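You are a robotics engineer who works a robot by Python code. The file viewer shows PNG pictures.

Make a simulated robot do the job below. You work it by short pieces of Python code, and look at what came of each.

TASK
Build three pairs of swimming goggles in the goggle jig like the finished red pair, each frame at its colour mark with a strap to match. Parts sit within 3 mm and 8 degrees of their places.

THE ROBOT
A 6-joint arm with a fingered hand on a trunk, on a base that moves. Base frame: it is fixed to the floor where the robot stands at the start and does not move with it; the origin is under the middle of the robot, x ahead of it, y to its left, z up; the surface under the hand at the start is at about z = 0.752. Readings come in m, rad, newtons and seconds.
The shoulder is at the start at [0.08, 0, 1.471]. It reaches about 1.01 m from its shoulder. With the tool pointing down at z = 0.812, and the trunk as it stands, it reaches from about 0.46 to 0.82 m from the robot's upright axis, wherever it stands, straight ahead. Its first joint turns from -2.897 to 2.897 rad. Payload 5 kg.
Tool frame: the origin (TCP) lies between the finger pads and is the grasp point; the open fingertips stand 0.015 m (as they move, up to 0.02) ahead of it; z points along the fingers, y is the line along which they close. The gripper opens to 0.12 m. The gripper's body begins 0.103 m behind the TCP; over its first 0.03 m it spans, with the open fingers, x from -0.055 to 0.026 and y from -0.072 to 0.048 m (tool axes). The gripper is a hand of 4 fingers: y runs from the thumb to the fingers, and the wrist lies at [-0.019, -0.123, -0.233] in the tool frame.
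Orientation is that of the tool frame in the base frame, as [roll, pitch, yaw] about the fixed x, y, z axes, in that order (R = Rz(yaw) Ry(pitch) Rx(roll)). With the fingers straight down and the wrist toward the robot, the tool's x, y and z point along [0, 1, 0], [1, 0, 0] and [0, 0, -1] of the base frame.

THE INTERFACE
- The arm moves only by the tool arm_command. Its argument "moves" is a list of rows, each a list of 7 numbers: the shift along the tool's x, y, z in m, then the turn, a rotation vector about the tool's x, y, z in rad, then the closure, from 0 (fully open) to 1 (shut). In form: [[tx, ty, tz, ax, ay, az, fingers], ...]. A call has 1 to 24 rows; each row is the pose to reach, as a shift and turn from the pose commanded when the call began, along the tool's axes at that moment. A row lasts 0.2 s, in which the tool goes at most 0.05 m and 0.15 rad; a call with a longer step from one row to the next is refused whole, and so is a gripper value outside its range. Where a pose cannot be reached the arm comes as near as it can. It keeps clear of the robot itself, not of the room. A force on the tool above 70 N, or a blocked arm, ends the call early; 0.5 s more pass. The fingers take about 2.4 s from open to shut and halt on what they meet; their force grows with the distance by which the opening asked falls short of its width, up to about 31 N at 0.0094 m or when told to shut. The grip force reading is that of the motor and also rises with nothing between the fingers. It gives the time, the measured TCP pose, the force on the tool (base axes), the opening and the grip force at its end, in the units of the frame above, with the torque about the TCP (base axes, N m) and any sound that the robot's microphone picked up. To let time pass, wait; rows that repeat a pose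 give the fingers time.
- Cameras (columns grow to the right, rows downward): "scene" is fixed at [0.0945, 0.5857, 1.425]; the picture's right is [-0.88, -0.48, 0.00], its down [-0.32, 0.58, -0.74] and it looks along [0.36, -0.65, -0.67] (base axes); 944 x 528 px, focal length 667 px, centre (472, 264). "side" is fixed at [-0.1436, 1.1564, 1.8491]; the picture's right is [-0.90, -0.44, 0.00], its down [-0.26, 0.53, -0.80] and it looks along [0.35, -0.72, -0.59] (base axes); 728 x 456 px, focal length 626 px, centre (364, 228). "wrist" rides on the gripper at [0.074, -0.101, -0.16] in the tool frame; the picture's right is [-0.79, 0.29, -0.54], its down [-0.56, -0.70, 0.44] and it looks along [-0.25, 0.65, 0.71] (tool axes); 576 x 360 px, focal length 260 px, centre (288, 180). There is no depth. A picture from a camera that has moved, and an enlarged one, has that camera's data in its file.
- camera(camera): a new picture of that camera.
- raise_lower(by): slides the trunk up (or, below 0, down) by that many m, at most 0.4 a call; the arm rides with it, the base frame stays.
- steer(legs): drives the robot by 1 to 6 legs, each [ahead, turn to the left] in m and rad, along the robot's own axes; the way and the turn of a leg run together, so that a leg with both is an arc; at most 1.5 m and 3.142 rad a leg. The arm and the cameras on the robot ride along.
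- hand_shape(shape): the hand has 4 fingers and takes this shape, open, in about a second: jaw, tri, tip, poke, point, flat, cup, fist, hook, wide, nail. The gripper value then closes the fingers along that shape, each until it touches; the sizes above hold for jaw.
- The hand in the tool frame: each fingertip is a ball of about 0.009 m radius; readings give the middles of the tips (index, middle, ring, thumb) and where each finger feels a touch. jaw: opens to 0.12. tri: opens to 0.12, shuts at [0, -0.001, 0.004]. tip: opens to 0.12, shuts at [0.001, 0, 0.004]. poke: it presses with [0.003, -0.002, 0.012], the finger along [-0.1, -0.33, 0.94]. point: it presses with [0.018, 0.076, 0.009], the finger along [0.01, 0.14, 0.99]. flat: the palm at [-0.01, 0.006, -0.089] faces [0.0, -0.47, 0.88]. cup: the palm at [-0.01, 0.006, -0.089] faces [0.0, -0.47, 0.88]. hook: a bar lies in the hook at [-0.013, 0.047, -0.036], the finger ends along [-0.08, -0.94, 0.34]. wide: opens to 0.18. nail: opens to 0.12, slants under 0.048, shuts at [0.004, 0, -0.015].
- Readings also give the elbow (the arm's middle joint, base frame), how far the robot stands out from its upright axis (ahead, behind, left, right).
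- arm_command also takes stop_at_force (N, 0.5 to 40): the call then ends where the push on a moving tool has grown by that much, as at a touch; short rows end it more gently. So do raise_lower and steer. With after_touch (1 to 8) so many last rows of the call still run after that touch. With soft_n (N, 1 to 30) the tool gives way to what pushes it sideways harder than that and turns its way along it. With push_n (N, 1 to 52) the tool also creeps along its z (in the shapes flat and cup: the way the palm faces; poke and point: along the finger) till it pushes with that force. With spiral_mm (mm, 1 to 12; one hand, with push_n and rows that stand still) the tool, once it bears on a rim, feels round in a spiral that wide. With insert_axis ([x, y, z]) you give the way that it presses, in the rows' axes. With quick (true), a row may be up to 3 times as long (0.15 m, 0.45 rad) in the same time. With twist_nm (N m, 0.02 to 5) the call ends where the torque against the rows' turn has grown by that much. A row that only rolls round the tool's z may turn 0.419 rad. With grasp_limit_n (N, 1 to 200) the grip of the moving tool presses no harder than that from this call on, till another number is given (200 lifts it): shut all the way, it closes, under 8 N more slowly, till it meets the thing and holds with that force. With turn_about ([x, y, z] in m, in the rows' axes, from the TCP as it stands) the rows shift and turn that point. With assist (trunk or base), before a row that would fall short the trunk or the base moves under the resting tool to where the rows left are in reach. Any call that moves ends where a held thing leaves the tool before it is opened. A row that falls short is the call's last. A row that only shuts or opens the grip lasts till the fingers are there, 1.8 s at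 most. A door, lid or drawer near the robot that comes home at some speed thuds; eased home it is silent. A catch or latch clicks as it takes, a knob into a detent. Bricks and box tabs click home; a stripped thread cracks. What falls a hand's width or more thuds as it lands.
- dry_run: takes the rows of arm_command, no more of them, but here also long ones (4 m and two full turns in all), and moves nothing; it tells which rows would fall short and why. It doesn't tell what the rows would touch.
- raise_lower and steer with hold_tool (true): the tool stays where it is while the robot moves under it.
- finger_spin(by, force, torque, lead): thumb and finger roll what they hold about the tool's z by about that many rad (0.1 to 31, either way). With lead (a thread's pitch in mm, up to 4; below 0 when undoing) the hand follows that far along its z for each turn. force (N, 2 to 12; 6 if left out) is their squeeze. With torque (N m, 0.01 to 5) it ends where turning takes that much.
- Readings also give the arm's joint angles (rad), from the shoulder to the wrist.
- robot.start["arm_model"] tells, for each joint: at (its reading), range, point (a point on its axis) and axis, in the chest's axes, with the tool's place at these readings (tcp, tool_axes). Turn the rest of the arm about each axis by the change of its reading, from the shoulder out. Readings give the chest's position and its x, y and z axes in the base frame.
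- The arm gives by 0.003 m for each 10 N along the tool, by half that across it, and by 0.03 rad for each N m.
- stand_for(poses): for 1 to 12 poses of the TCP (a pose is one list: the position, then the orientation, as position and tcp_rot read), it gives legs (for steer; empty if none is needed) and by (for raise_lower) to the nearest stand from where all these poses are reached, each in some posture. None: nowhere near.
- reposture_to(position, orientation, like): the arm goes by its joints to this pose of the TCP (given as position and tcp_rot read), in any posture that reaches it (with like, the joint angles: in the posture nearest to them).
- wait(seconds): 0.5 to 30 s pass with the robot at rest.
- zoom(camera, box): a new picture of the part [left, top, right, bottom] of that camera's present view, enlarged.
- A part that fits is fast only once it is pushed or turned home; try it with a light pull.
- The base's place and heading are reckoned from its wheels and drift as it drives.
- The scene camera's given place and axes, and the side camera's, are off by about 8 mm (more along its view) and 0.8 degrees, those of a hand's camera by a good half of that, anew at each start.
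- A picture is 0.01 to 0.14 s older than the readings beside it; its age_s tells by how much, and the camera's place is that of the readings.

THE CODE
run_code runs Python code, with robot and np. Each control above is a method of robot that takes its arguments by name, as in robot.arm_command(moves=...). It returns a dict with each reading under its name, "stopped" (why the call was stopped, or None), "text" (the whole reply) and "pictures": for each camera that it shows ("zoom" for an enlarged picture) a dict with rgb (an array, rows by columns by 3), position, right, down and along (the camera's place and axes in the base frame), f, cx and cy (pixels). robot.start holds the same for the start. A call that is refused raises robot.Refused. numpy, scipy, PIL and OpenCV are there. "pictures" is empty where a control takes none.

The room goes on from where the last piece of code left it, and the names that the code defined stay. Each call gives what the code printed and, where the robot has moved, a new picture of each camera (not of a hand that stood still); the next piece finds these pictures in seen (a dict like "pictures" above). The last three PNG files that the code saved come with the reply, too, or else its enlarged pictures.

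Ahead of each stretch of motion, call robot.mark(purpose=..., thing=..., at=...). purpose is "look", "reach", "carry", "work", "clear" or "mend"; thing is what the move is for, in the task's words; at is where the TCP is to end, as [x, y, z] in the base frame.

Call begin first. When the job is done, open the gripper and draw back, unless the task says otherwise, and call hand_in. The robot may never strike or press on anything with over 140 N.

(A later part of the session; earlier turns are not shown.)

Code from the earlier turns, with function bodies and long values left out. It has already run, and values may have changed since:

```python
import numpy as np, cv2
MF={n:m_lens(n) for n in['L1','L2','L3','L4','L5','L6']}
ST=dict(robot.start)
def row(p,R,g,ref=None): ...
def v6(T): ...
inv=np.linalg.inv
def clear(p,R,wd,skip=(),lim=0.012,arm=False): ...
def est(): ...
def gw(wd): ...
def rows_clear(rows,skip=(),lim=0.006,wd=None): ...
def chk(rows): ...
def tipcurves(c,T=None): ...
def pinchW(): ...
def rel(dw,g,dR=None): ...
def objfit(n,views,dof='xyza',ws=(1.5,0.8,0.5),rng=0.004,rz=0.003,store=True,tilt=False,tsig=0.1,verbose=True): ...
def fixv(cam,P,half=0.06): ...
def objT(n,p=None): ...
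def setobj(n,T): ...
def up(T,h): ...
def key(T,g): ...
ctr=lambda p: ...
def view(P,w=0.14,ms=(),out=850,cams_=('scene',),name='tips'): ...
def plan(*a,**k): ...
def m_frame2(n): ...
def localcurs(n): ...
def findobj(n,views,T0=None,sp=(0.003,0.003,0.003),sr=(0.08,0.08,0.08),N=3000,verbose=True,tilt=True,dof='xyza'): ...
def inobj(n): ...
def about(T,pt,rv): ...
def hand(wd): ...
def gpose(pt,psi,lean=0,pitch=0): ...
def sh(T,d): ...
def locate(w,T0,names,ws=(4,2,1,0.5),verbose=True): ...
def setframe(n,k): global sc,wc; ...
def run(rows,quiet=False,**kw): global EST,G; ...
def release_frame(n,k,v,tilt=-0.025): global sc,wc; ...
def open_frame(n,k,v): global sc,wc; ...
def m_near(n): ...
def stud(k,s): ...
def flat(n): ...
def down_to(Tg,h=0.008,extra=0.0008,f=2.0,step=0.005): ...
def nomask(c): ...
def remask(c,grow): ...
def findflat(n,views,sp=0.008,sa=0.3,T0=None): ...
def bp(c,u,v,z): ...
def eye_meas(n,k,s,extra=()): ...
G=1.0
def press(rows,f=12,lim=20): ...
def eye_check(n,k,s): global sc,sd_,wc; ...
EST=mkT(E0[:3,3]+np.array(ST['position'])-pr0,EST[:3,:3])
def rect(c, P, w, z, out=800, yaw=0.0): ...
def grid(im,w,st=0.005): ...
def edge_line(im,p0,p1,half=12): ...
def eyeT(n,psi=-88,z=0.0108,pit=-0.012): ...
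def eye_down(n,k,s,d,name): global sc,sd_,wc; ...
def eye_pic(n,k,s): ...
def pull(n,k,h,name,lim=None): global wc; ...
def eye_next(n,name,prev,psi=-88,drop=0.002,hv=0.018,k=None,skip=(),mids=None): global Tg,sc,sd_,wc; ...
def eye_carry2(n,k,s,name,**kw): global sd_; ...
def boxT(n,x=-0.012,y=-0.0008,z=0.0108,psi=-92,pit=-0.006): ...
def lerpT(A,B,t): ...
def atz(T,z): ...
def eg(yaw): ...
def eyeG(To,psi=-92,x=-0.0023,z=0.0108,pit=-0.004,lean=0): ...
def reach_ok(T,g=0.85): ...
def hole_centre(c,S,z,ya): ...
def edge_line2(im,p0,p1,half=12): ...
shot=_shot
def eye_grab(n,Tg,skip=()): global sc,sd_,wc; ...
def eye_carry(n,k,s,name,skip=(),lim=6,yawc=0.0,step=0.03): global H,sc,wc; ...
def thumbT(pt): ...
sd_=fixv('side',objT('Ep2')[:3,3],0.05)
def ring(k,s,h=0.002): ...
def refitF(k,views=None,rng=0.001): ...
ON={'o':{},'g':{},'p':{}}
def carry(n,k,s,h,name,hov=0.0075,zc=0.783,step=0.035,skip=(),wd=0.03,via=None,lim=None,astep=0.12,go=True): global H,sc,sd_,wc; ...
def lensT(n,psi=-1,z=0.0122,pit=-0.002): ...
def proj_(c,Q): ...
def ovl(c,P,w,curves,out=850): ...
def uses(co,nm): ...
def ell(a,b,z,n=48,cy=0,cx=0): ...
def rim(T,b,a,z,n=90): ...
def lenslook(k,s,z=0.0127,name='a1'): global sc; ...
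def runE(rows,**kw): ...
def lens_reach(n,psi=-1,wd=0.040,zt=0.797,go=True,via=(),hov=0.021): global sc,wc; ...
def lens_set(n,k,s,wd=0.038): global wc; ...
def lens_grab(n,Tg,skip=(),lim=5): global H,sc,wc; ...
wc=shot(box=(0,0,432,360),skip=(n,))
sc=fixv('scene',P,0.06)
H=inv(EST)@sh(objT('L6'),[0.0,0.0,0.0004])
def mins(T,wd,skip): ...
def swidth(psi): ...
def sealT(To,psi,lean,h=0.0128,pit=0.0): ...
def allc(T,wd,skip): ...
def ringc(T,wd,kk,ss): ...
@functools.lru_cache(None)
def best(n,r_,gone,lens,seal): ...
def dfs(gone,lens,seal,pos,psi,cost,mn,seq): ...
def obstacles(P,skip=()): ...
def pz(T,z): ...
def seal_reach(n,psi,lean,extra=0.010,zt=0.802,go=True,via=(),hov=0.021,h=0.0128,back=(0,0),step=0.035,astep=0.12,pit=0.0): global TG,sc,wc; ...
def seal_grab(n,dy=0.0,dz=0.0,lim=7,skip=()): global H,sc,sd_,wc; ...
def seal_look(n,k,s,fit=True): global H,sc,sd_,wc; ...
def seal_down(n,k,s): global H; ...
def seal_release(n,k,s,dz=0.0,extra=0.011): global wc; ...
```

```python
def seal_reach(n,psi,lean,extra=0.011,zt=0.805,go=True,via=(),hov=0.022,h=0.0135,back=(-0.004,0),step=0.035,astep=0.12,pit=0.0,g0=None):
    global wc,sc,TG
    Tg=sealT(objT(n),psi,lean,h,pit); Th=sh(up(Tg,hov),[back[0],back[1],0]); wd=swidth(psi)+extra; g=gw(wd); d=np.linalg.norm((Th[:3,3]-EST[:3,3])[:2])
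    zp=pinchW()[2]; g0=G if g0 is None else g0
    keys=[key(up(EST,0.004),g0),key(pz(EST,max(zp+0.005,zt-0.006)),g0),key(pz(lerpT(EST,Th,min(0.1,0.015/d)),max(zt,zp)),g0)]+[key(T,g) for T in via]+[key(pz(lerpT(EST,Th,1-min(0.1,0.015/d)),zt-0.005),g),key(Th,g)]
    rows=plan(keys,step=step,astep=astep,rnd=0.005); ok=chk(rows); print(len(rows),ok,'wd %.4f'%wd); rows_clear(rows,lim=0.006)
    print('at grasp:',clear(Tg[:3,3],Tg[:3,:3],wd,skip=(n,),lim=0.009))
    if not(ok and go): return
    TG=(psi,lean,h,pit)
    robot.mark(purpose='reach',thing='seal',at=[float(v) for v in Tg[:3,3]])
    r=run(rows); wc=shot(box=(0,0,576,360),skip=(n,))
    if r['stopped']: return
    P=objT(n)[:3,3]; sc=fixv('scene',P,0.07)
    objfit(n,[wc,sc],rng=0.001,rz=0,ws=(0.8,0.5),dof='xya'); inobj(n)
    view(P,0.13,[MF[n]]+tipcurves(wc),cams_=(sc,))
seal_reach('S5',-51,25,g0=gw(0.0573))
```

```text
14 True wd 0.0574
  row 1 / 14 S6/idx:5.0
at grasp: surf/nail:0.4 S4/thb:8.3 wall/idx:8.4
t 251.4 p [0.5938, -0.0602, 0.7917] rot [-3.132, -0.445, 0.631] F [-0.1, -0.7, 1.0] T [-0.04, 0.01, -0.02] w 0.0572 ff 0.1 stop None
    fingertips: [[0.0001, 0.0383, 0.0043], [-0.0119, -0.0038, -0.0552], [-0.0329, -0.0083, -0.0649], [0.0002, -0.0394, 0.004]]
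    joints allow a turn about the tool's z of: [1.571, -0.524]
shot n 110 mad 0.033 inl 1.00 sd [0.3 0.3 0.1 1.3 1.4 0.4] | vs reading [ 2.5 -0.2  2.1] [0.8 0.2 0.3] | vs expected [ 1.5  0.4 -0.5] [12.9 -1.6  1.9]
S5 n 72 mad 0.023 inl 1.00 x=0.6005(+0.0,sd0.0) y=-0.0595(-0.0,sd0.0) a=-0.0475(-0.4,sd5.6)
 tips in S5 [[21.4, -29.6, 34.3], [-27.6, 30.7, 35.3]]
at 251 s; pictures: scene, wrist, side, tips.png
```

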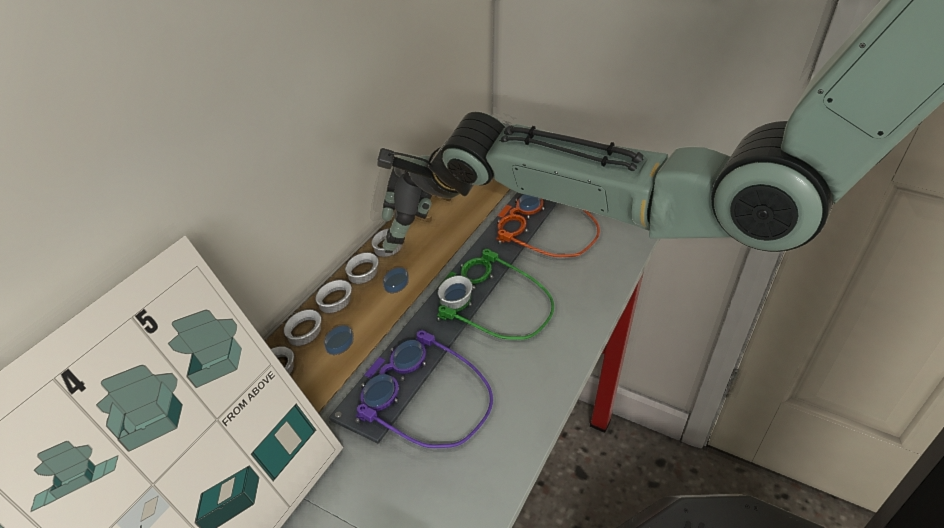

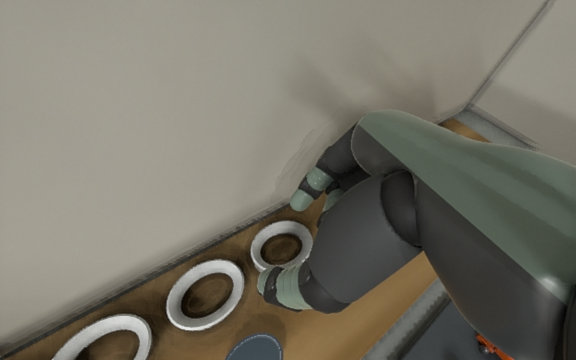

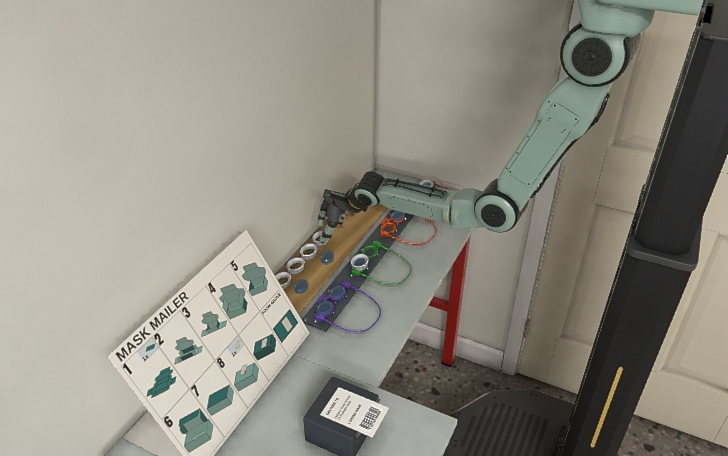

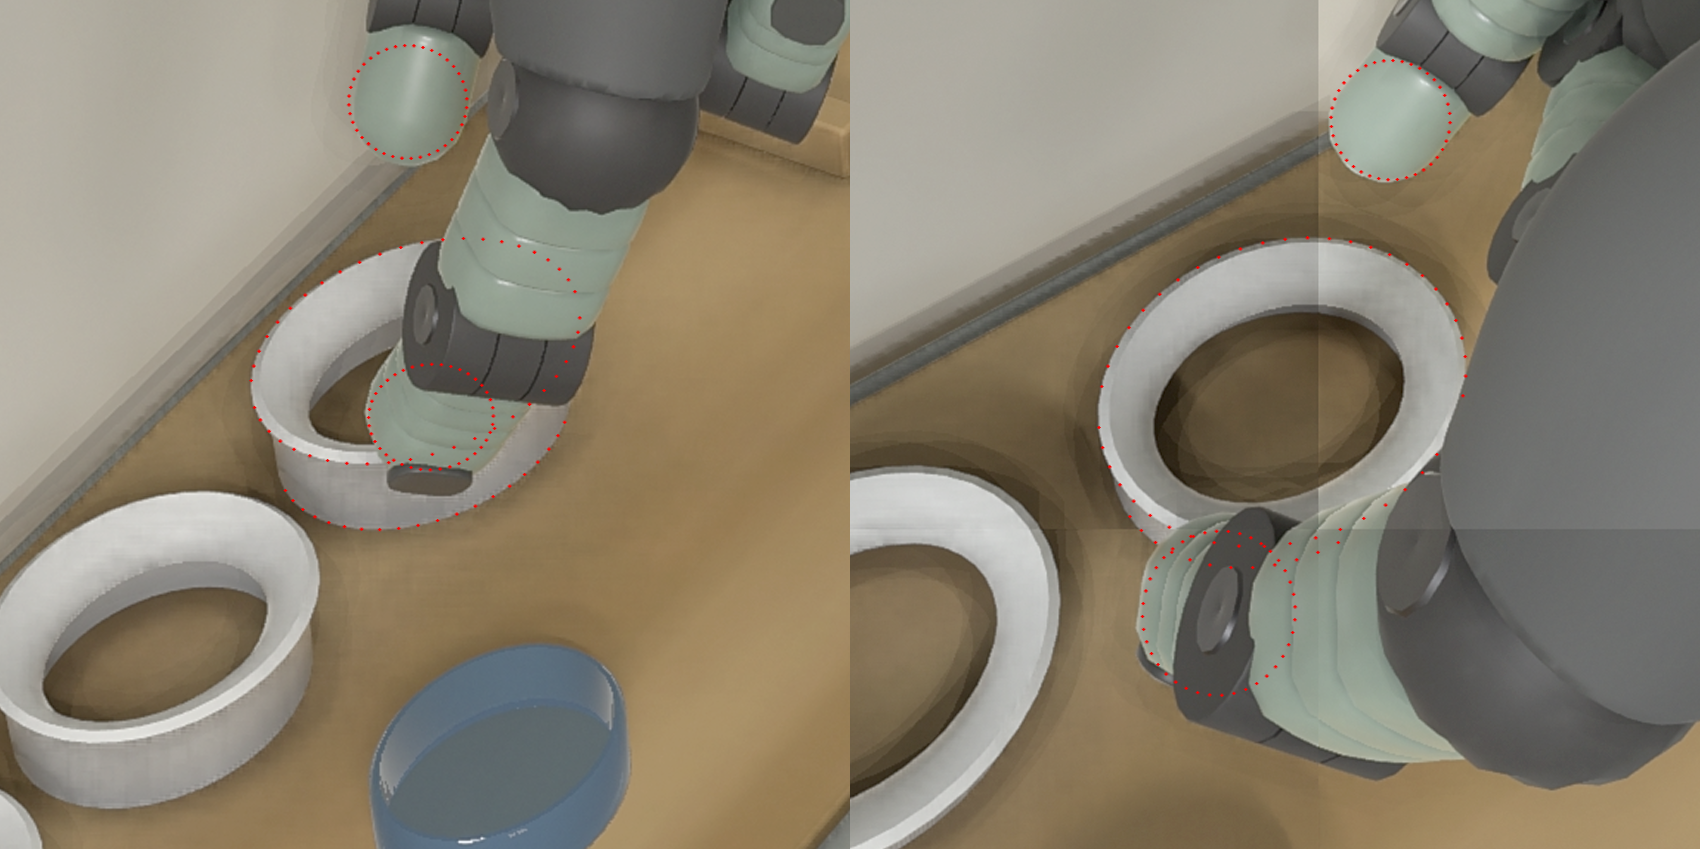

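```python
Tg=sealT(objT('S5'),*TG); print(clear(Tg[:3,3],Tg[:3,:3],0.0574,skip=('S5',),lim=0.03))
for k,S in hand(0.057).items(): P=S[:,:3]@Tg[:3,:3].T+Tg[:3,3]; print(k,round((0.641-P[:,0]-S[:,3]).min()*1000,1),end='; ')
seal_grab('S5',dy=0.0005,dz=0.0002)
```

```text
surf/nail:0.4 S4/thb:8.3 wall/idx:8.4 L4/thb:15.9 riser/rng:23.4
idx 8.5; thb 53.2; nail 9.1; mid 30.5; rng 51.3; palm 32.5; cam 83.1; wrist 123.7; t 252.9 p [0.5972, -0.06, 0.7718] rot [-3.141, -0.435, 0.637] F [0.0, -0.4, -1.3] T [-0.01, 0.0, 0.01] w 0.0572 ff 0.0 stop None
    fingertips: [[0.0001, 0.0383, 0.0043], [-0.0119, -0.0038, -0.0552], [-0.0329, -0.0083, -0.0649], [0.0002, -0.0394, 0.004]]
    joints allow a turn about the tool's z of: [1.396, -0.349]
t 254.0 p [0.597, -0.0599, 0.7717] rot [-3.139, -0.435, 0.637] F [-0.1, 0.2, 0.3] T [-0.02, 0.01, 0.01] w 0.0455 ff 7.2 stop None
    mean force: [0.03, -0.11, 0.1]
    fingertips: [[-0.0002, 0.0294, 0.0042], [-0.0117, -0.004, -0.058], [-0.0327, -0.0079, -0.0677], [0.0005, -0.0314, 0.0027]]
    touch: [[-0.0018, 0.024, 0.0035], -, -, [0.0042, -0.0249, 0.004]]
    joints allow a turn about the tool's z of: [1.396, -0.349]
shot n 95 mad 0.023 inl 1.00 sd [0.4 0.4 0.2 1.7 2.  0.8] | vs reading [ 1.2 -0.1  2. ] [-0.4 -1.  -2.4] | vs expected [-0.7  1.1  1.4] [0.7 1.5 2.5]
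S5 n 64 mad 0.035 inl 0.95 pos [ 0.6    -0.0593  0.7556] yaw -0.061 tilt 0.002 0.005 | moved [-0.5  0.2  0.2] sd [ 0.1  0.1  0.1 17.5  3.3  8.2]
 tips in S5 [[18.2, -22.3, 14.4], [-20.8, 24.3, 15.8]] touch [ 13.4 -19.3  14.3] touch [-13.6  21.8  16.2]
at 254 s; pictures: scene, wrist, side, tips.png
```

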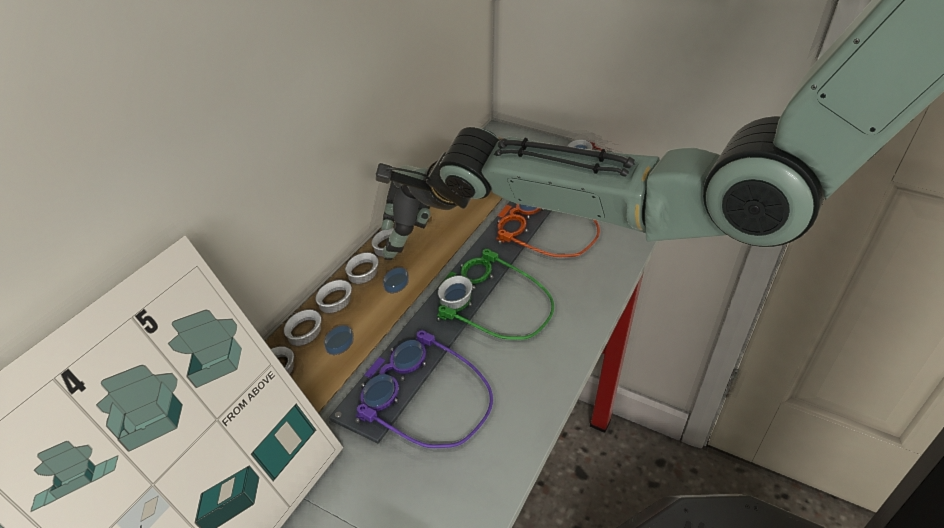

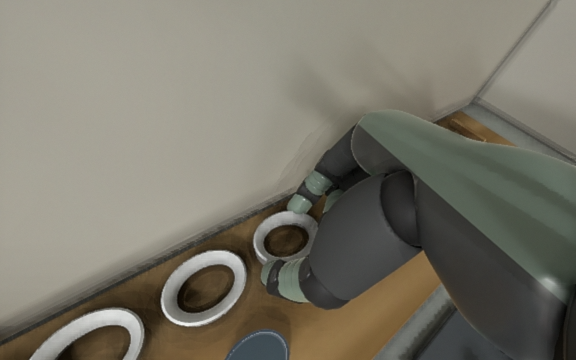

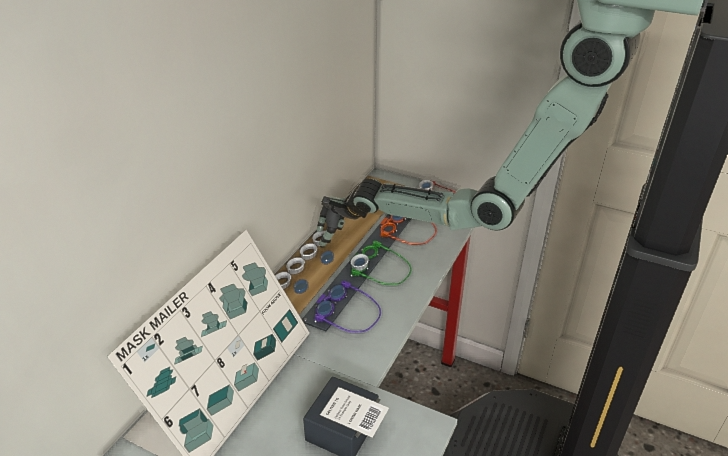

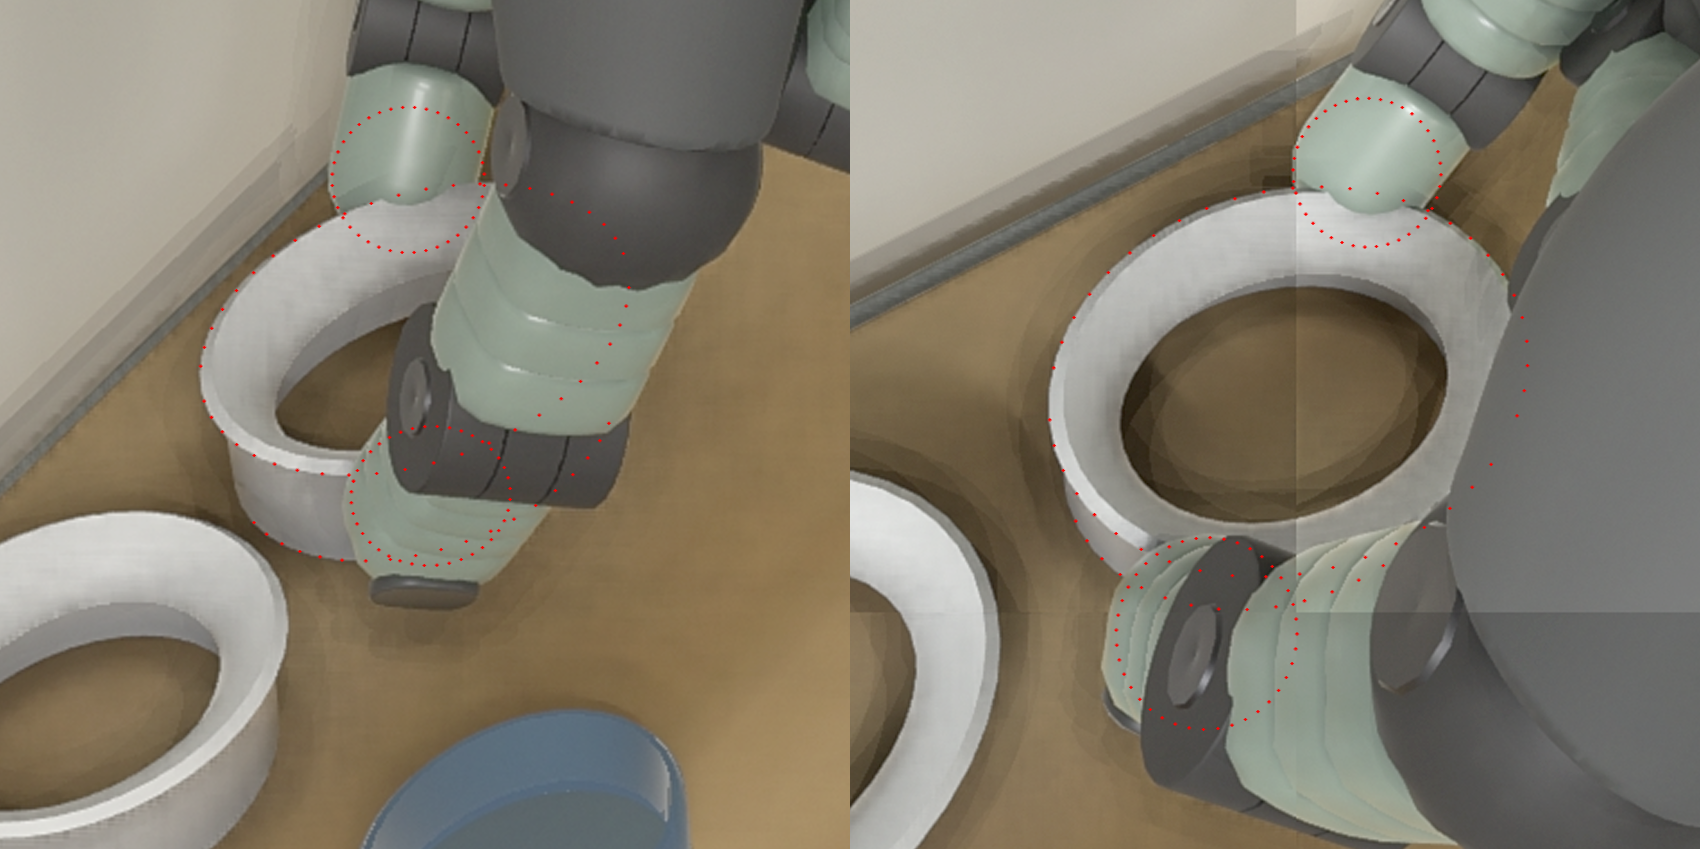

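```python
r=carry('S5','o',-1,0.0057,'seal',hov=0.011,zc=0.786,wd=0.045,skip=('L6',))
```

```text
10 True
t 256.5 p [0.4437, -0.2582, 0.794] rot [3.135, -0.436, 0.681] F [0.6, 1.1, -0.1] T [0.01, 0.01, 0.01] w 0.0419 ff 7.4 stop None
    fingertips: [[-0.0001, 0.0298, 0.0058], [-0.0126, -0.0031, -0.0695], [-0.0329, -0.0065, -0.0767], [-0.0008, -0.0319, 0.004]]
    touch: [[-0.0024, 0.024, 0.0042], -, -, [0.0034, -0.024, 0.0044]]
    joints allow a turn about the tool's z of: [2.618, -1.92]
shot n 140 mad 0.038 inl 0.96 sd [0.4 0.3 0.2 1.4 1.8 0.6] | vs reading [2.6 0.3 1.8] [-1.   2.6 -0.6] | vs expected [ 0.  -0.1  1.2] [-4.3  2.9 -2.3]
pred [-0.  -0.1 12.2]
S5 n 72 mad 0.048 inl 1.00 pos [ 0.4485 -0.2572  0.7771] yaw -0.023 tilt -0.002 0.001 | moved [ 0.4  0.  -0.5] sd [ 0.1  0.1  0.1 19.7  2.1  8.1]
rel [ 3.820e-01 -1.100e-01  1.171e+01 -2.000e-03  1.000e-03 -7.000e-03]
 tips in S5 [[18.8, -22.0, 13.5], [-22.1, 24.2, 14.5]] touch [ 12.9 -19.4  13.9] touch [-14.   20.7  16. ]
at 256 s; pictures: scene, wrist, side, tips.png
```

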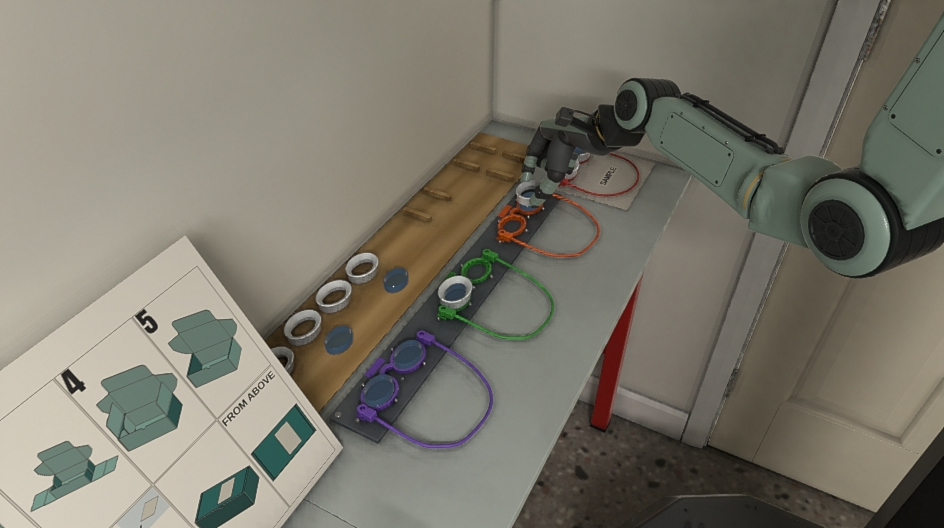

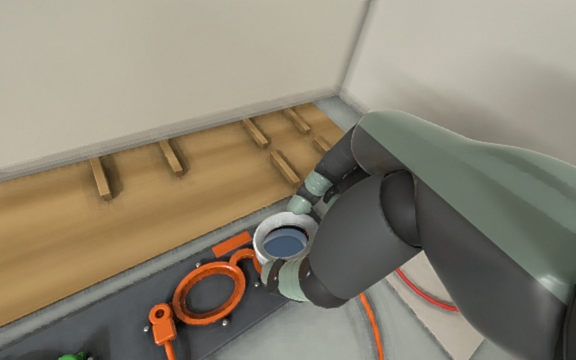

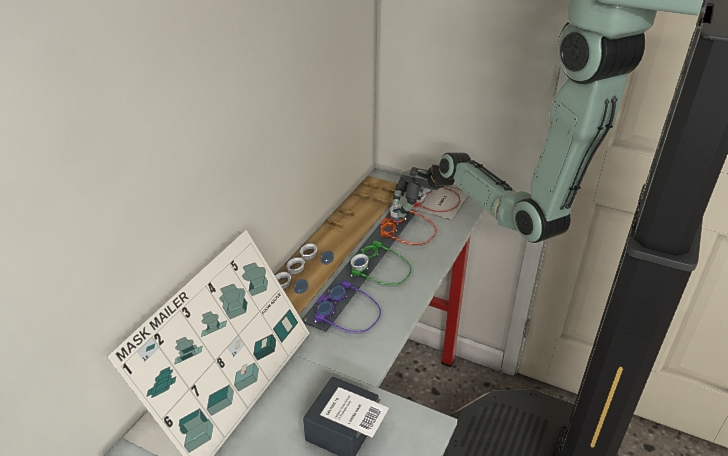

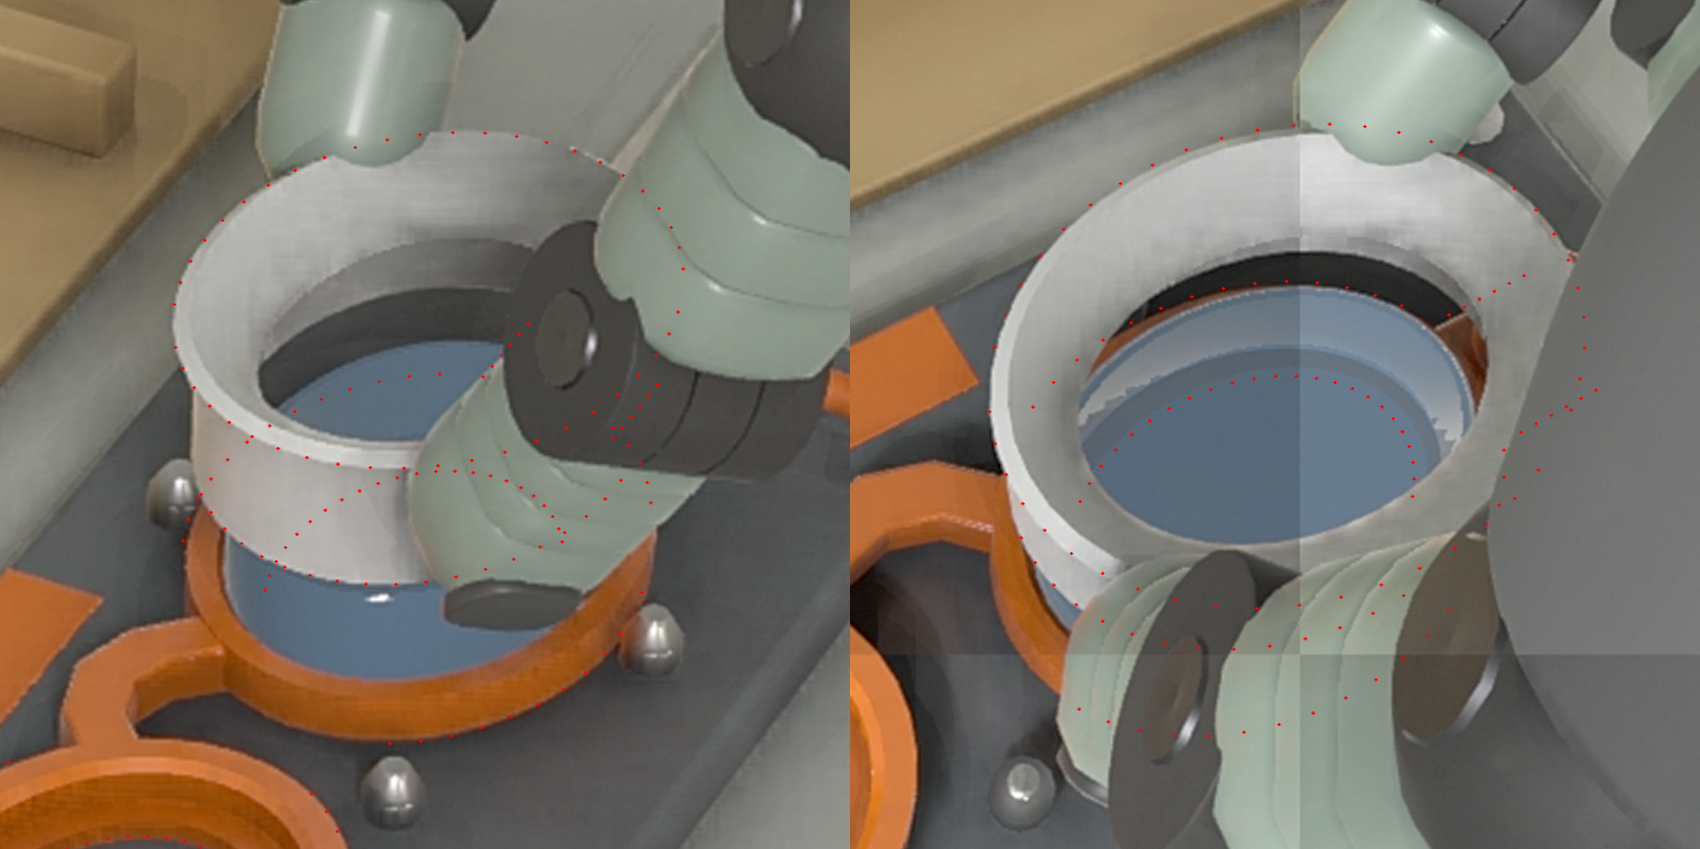

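```python
def seal_look(n,k,s,fit=True):
    global wc,sc,sd_,H
    refitF(k)
    wc=shot(box=(0,0,576,360),skip=(n,)+tuple(m for m in ON[k] if m[0]=='L'))
    P=ring(k,s,0.012)[:3,3]; sc=fixv('scene',P,0.06); sd_=fixv('side',P,0.06)
    findobj(n,[wc,sc,sd_],sp=(0.0008,0.0008,0.001),sr=(0.03,0.03,0.03))
    v=v6(inv(ring(k,s,0))@objT(n)); print('in ring mm',np.round(v[:3]*1000,2),'deg',np.round(np.degrees(v[3:]),1)); inobj(n)
    view(P,0.09,[MF[n]],cams_=(sc,)); return v
v=seal_down('S5','o',-1)
```

```text
t 257.7 p [0.4454, -0.2583, 0.7819] rot [3.134, -0.436, 0.692] F [-0.5, -0.4, 3.5] T [0.03, -0.01, 0.01] w 0.0419 ff 7.4 stop None
    fingertips: [[-0.0001, 0.0298, 0.0058], [-0.0126, -0.0031, -0.0695], [-0.0329, -0.0065, -0.0767], [-0.0008, -0.0319, 0.004]]
    touch: [[-0.0018, 0.024, 0.0035], -, -, [0.003, -0.0237, 0.0054]]
    joints allow a turn about the tool's z of: [2.443, -1.745]
Fo n 41 mad 0.072 inl 0.95 x=0.4486(-0.1,sd0.1) y=-0.2240(+0.1,sd0.1) a=-0.0172(-0.4,sd1.2)
shot n 148 mad 0.052 inl 0.94 sd [0.3 0.3 0.2 1.3 1.6 0.5] | vs reading [1.5 0.2 0.7] [5.  1.2 0.3] | vs expected [-1.1 -0.2 -1.1] [ 3.6 -1.   4.9]
S5 n 73 mad 0.070 inl 0.97 pos [ 0.4475 -0.2567  0.7667] yaw -0.082 tilt -0.007 -0.018 | moved [-2.8  0.5  1.7] sd [ 0.1  0.1  0.1 19.4  1.9  8.7]
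in ring mm [-0.57  0.27  6.98] deg [-0.4 -1.1 -3.7]
 tips in S5 [[22.2, -21.3, 10.1], [-21.8, 22.0, 12.4]] touch [ 16.4 -18.9  11.6] touch [-13.2  18.9  12.6]
at 258 s; pictures: scene, wrist, side, tips.png
```

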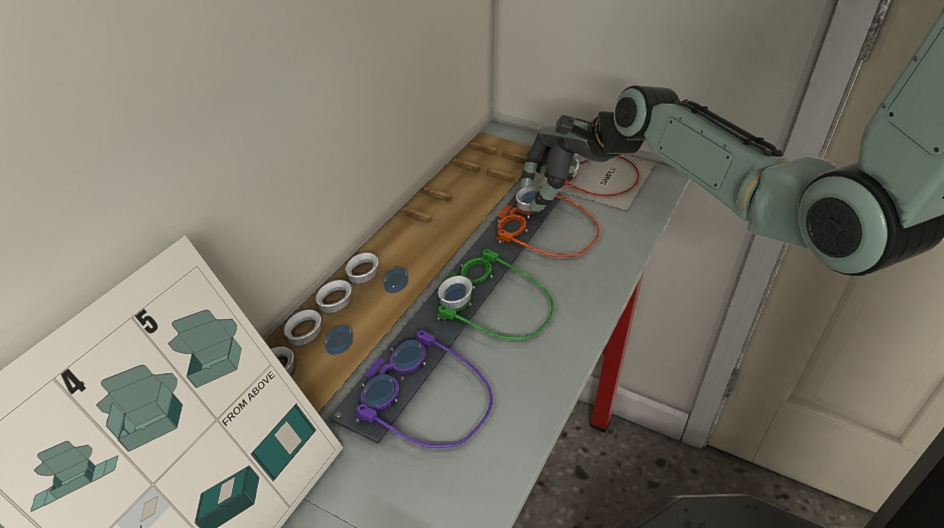

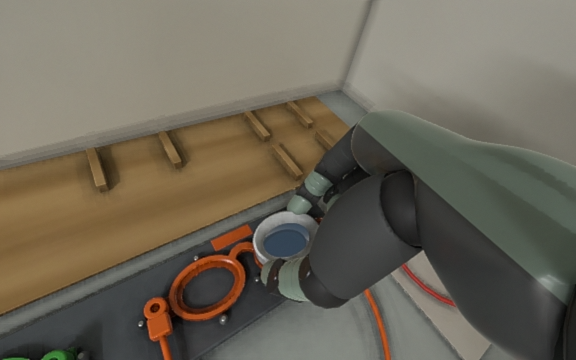

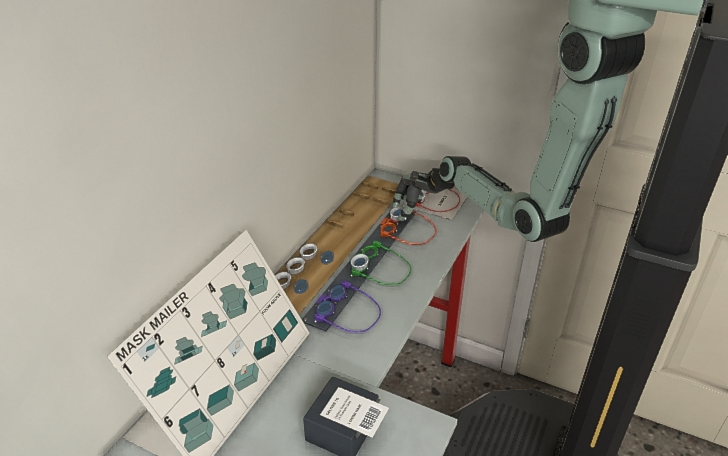

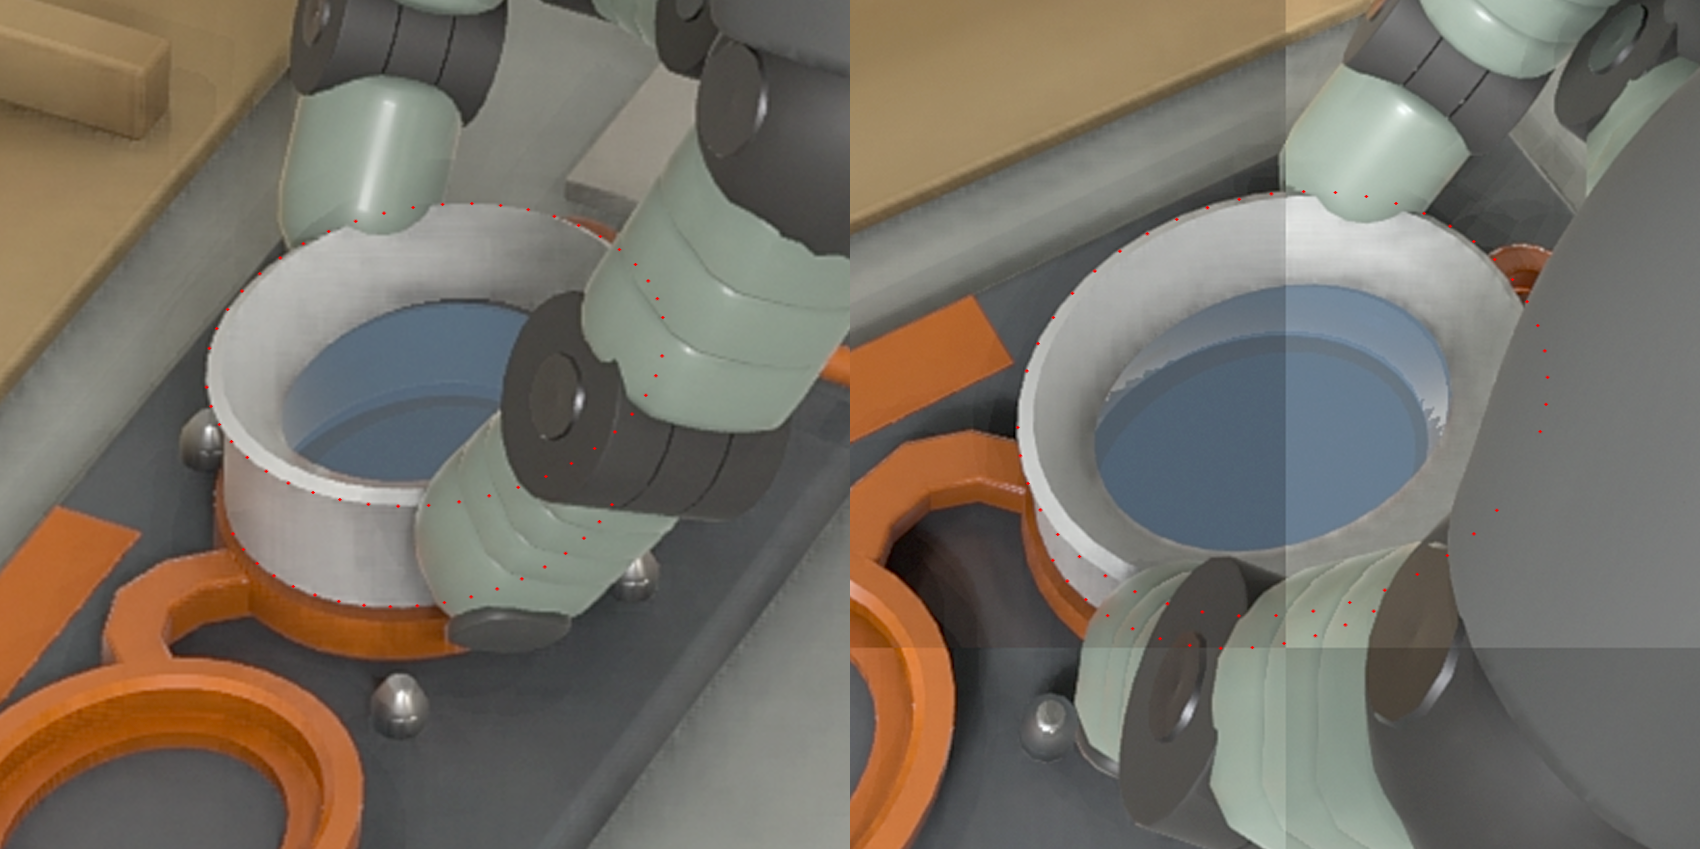

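```python
def seal_press(n,k,s,d=0.004,f=7,yaw=0.0,lim=10,dxy=(0,0)):
    global H
    H=inv(EST)@objT(n); P=objT(n)[:3,3]
    robot.mark(purpose='work',thing='seal',at=[float(v) for v in EST[:3,3]-[0,0,0.0013]])
    T1=sh(about(EST,P,np.array([0,0,yaw])),[dxy[0],dxy[1],0])
    rows=[row(*key(up(lerpT(EST,T1,min(1,1.5*t)),-d*t),1.0),est()) for t in (1/3,2/3,1)]
    r=runE(rows,stop_at_force=f,grasp_limit_n=lim)
    setobj(n,EST@H); return seal_look(n,k,s)
v=seal_press('S5','o',-1,yaw=0.02)
```

```text
t 258.5 p [0.4445, -0.2583, 0.7808] rot [3.132, -0.437, 0.706] F [-2.4, 1.2, 8.3] T [0.03, -0.01, 0.01] w 0.0408 ff 10.5 stop None
    fingertips: [[0.0002, 0.0281, 0.0055], [-0.0119, -0.0015, -0.0706], [-0.0338, -0.0042, -0.0774], [0.0016, -0.0322, 0.0029]]
    touch: [[-0.001, 0.0229, 0.0041], -, -, [0.0033, -0.0251, 0.0047]]
    joints allow a turn about the tool's z of: [2.443, -1.745]
    heard: snap
Fo n 38 mad 0.069 inl 0.97 x=0.4487(+0.0,sd0.1) y=-0.2239(+0.1,sd0.1) a=-0.0156(+1.5,sd1.7)
shot n 160 mad 0.052 inl 0.96 sd [0.3 0.3 0.2 1.2 1.6 0.6] | vs reading [ 1.8 -0.4  0.4] [ 2.5 -0.2  0.1] | vs expected [ 0.3 -0.6 -0.3] [-3.1 -3.4 -7.1]
S5 n 78 mad 0.048 inl 1.00 pos [ 0.4476 -0.2568  0.7653] yaw -0.073 tilt 0.000 -0.009 | moved [ 1.1 -0.1 -0.3] sd [ 0.1  0.1  0.1 14.9  2.   6.8]
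in ring mm [-0.51  0.14  5.59] deg [ 0.  -0.5 -3.3]
 tips in S5 [[20.4, -20.4, 11.1], [-21.7, 22.8, 14.0]] touch [ 15.5 -17.8  11.8] touch [-15.1  19.4  13. ]
at 259 s; pictures: scene, wrist, side, tips.png
```

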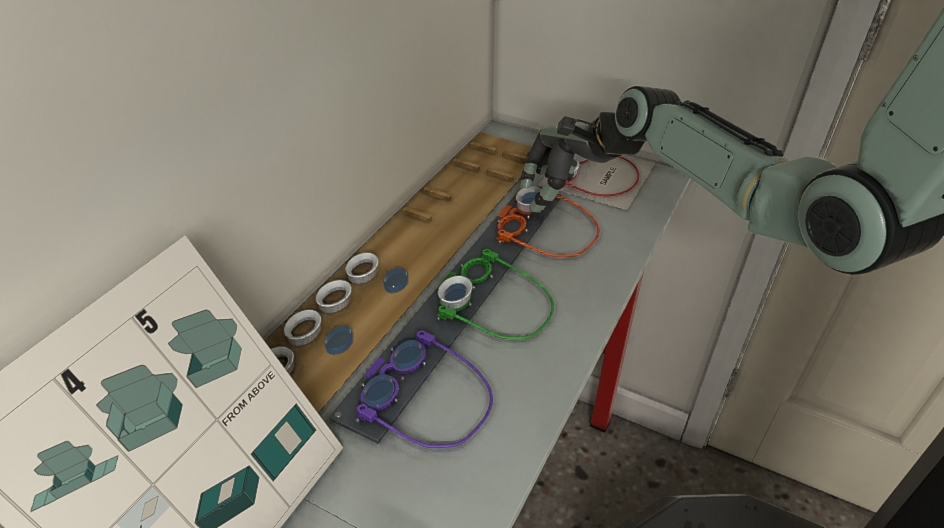

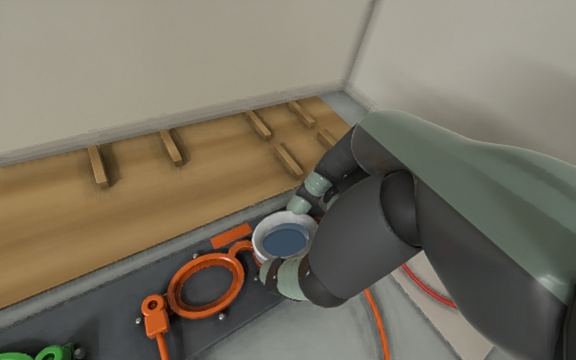

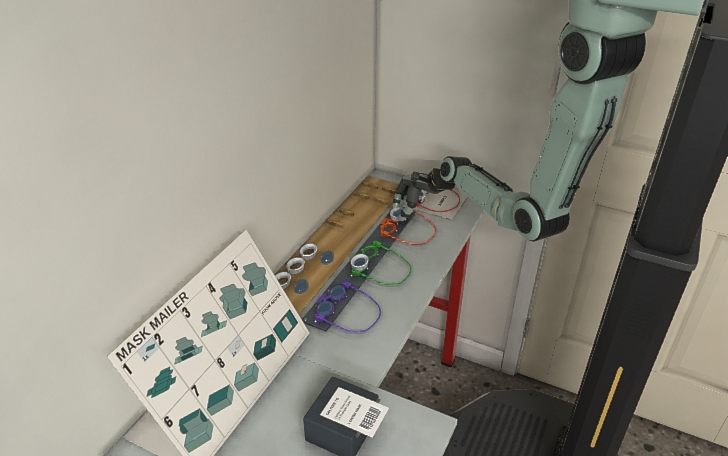

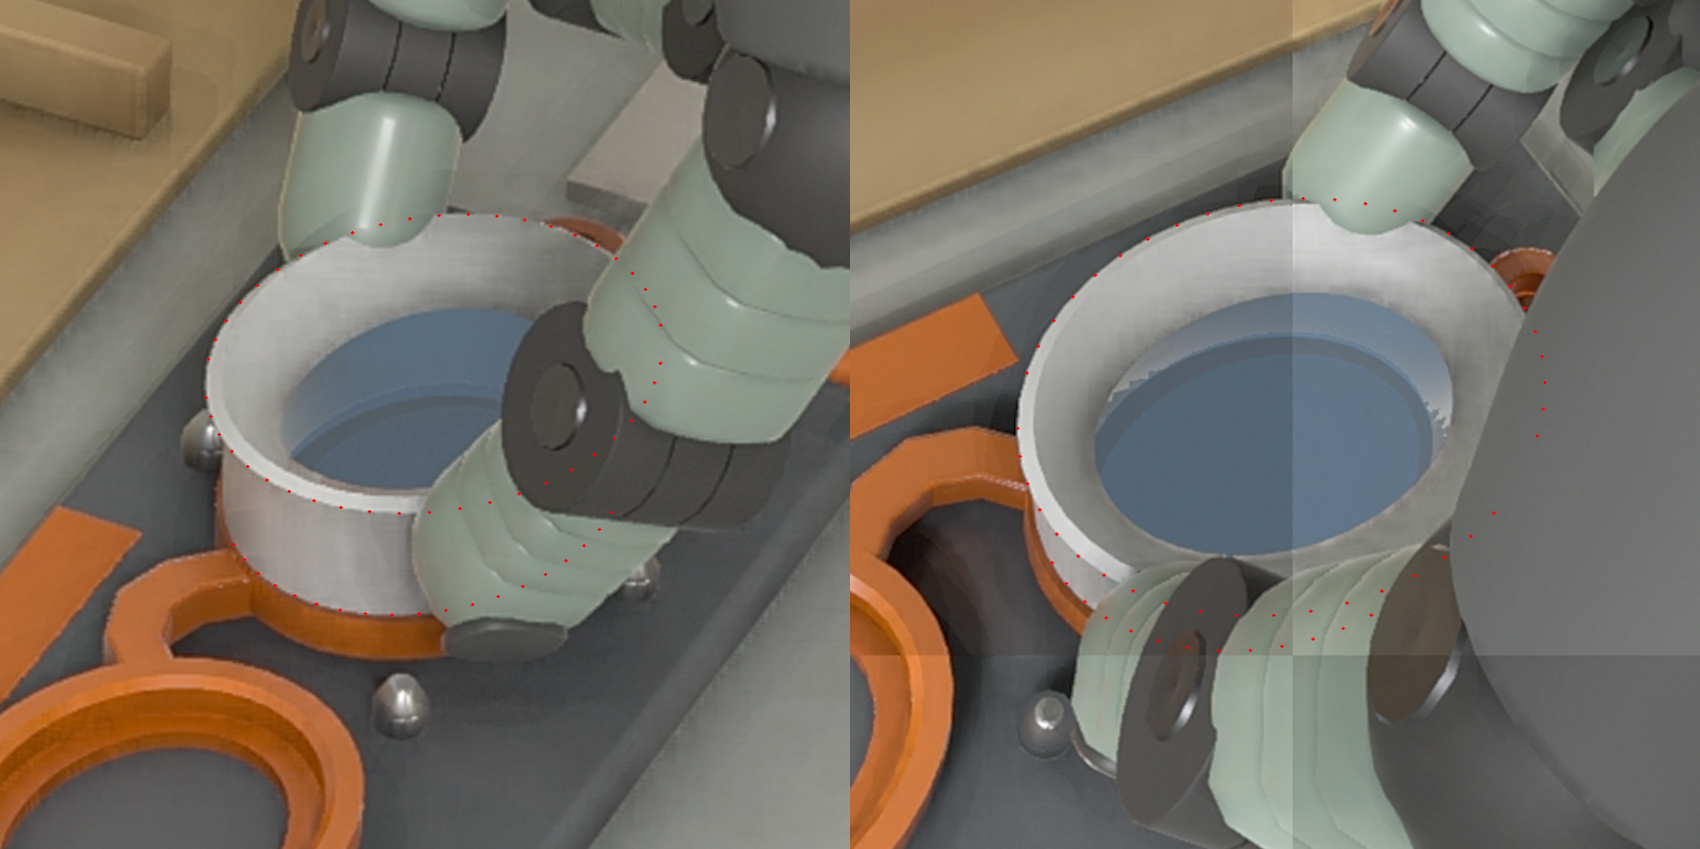

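```python
seal_release('S5','o',-1,dz=0.004,extra=0.0115)
for n,q in (('S4',(-52,24)),('S4',(-55,22)),('S4',(-55,25)),('S3',(-45,25)),('S2',(-51,25))): print(n,q); seal_reach(n,*q,go=False,extra=0.0095)
```

```text
t 260.3 p [0.4442, -0.2585, 0.7811] rot [3.136, -0.434, 0.706] F [0.5, 0.5, 0.0] T [0.05, 0.01, 0.01] w 0.0577 ff 0.1 stop None
    fingertips: [[0.0, 0.0374, 0.0048], [-0.011, -0.0038, -0.0562], [-0.0323, -0.0093, -0.0659], [0.0004, -0.0392, 0.0037]]
    joints allow a turn about the tool's z of: [2.443, -1.745]
shot n 81 mad 0.029 inl 0.99 sd [0.4 0.4 0.2 1.7 2.1 0.8] | vs reading [ 1.4 -0.5  1.1] [-1.3 -1.  -2.7] | vs expected [-0.3 -0.   0.7] [-3.   3.8 -1.1]
Fo n 77 mad 0.102 inl 0.87 x=0.4486(-0.1,sd0.1) y=-0.2245(-0.5,sd0.1) a=-0.0191(-3.5,sd1.5)
 tips in S5 [[24.0, -28.4, 12.7], [-26.6, 29.2, 13.3]]
S4 (-52, 24)
11 True wd 0.0561
at grasp: surf/nail:0.4 wall/idx:5.4
S4 (-55, 22)
11 True wd 0.0568
at grasp: surf/nail:0.4 wall/idx:6.8
S4 (-55, 25)
11 True wd 0.0568
at grasp: surf/nail:0.4 wall/idx:7.4
S3 (-45, 25)
13 True wd 0.0547
at grasp: surf/nail:0.4 wall/idx:5.5 S4/idx:7.6
S2 (-51, 25)
15 True wd 0.0559
at grasp: surf/nail:0.4 wall/idx:5.5 S3/idx:7.0 S1/thb:8.1
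at 260 s; pictures: scene, wrist, side, tips.png
```

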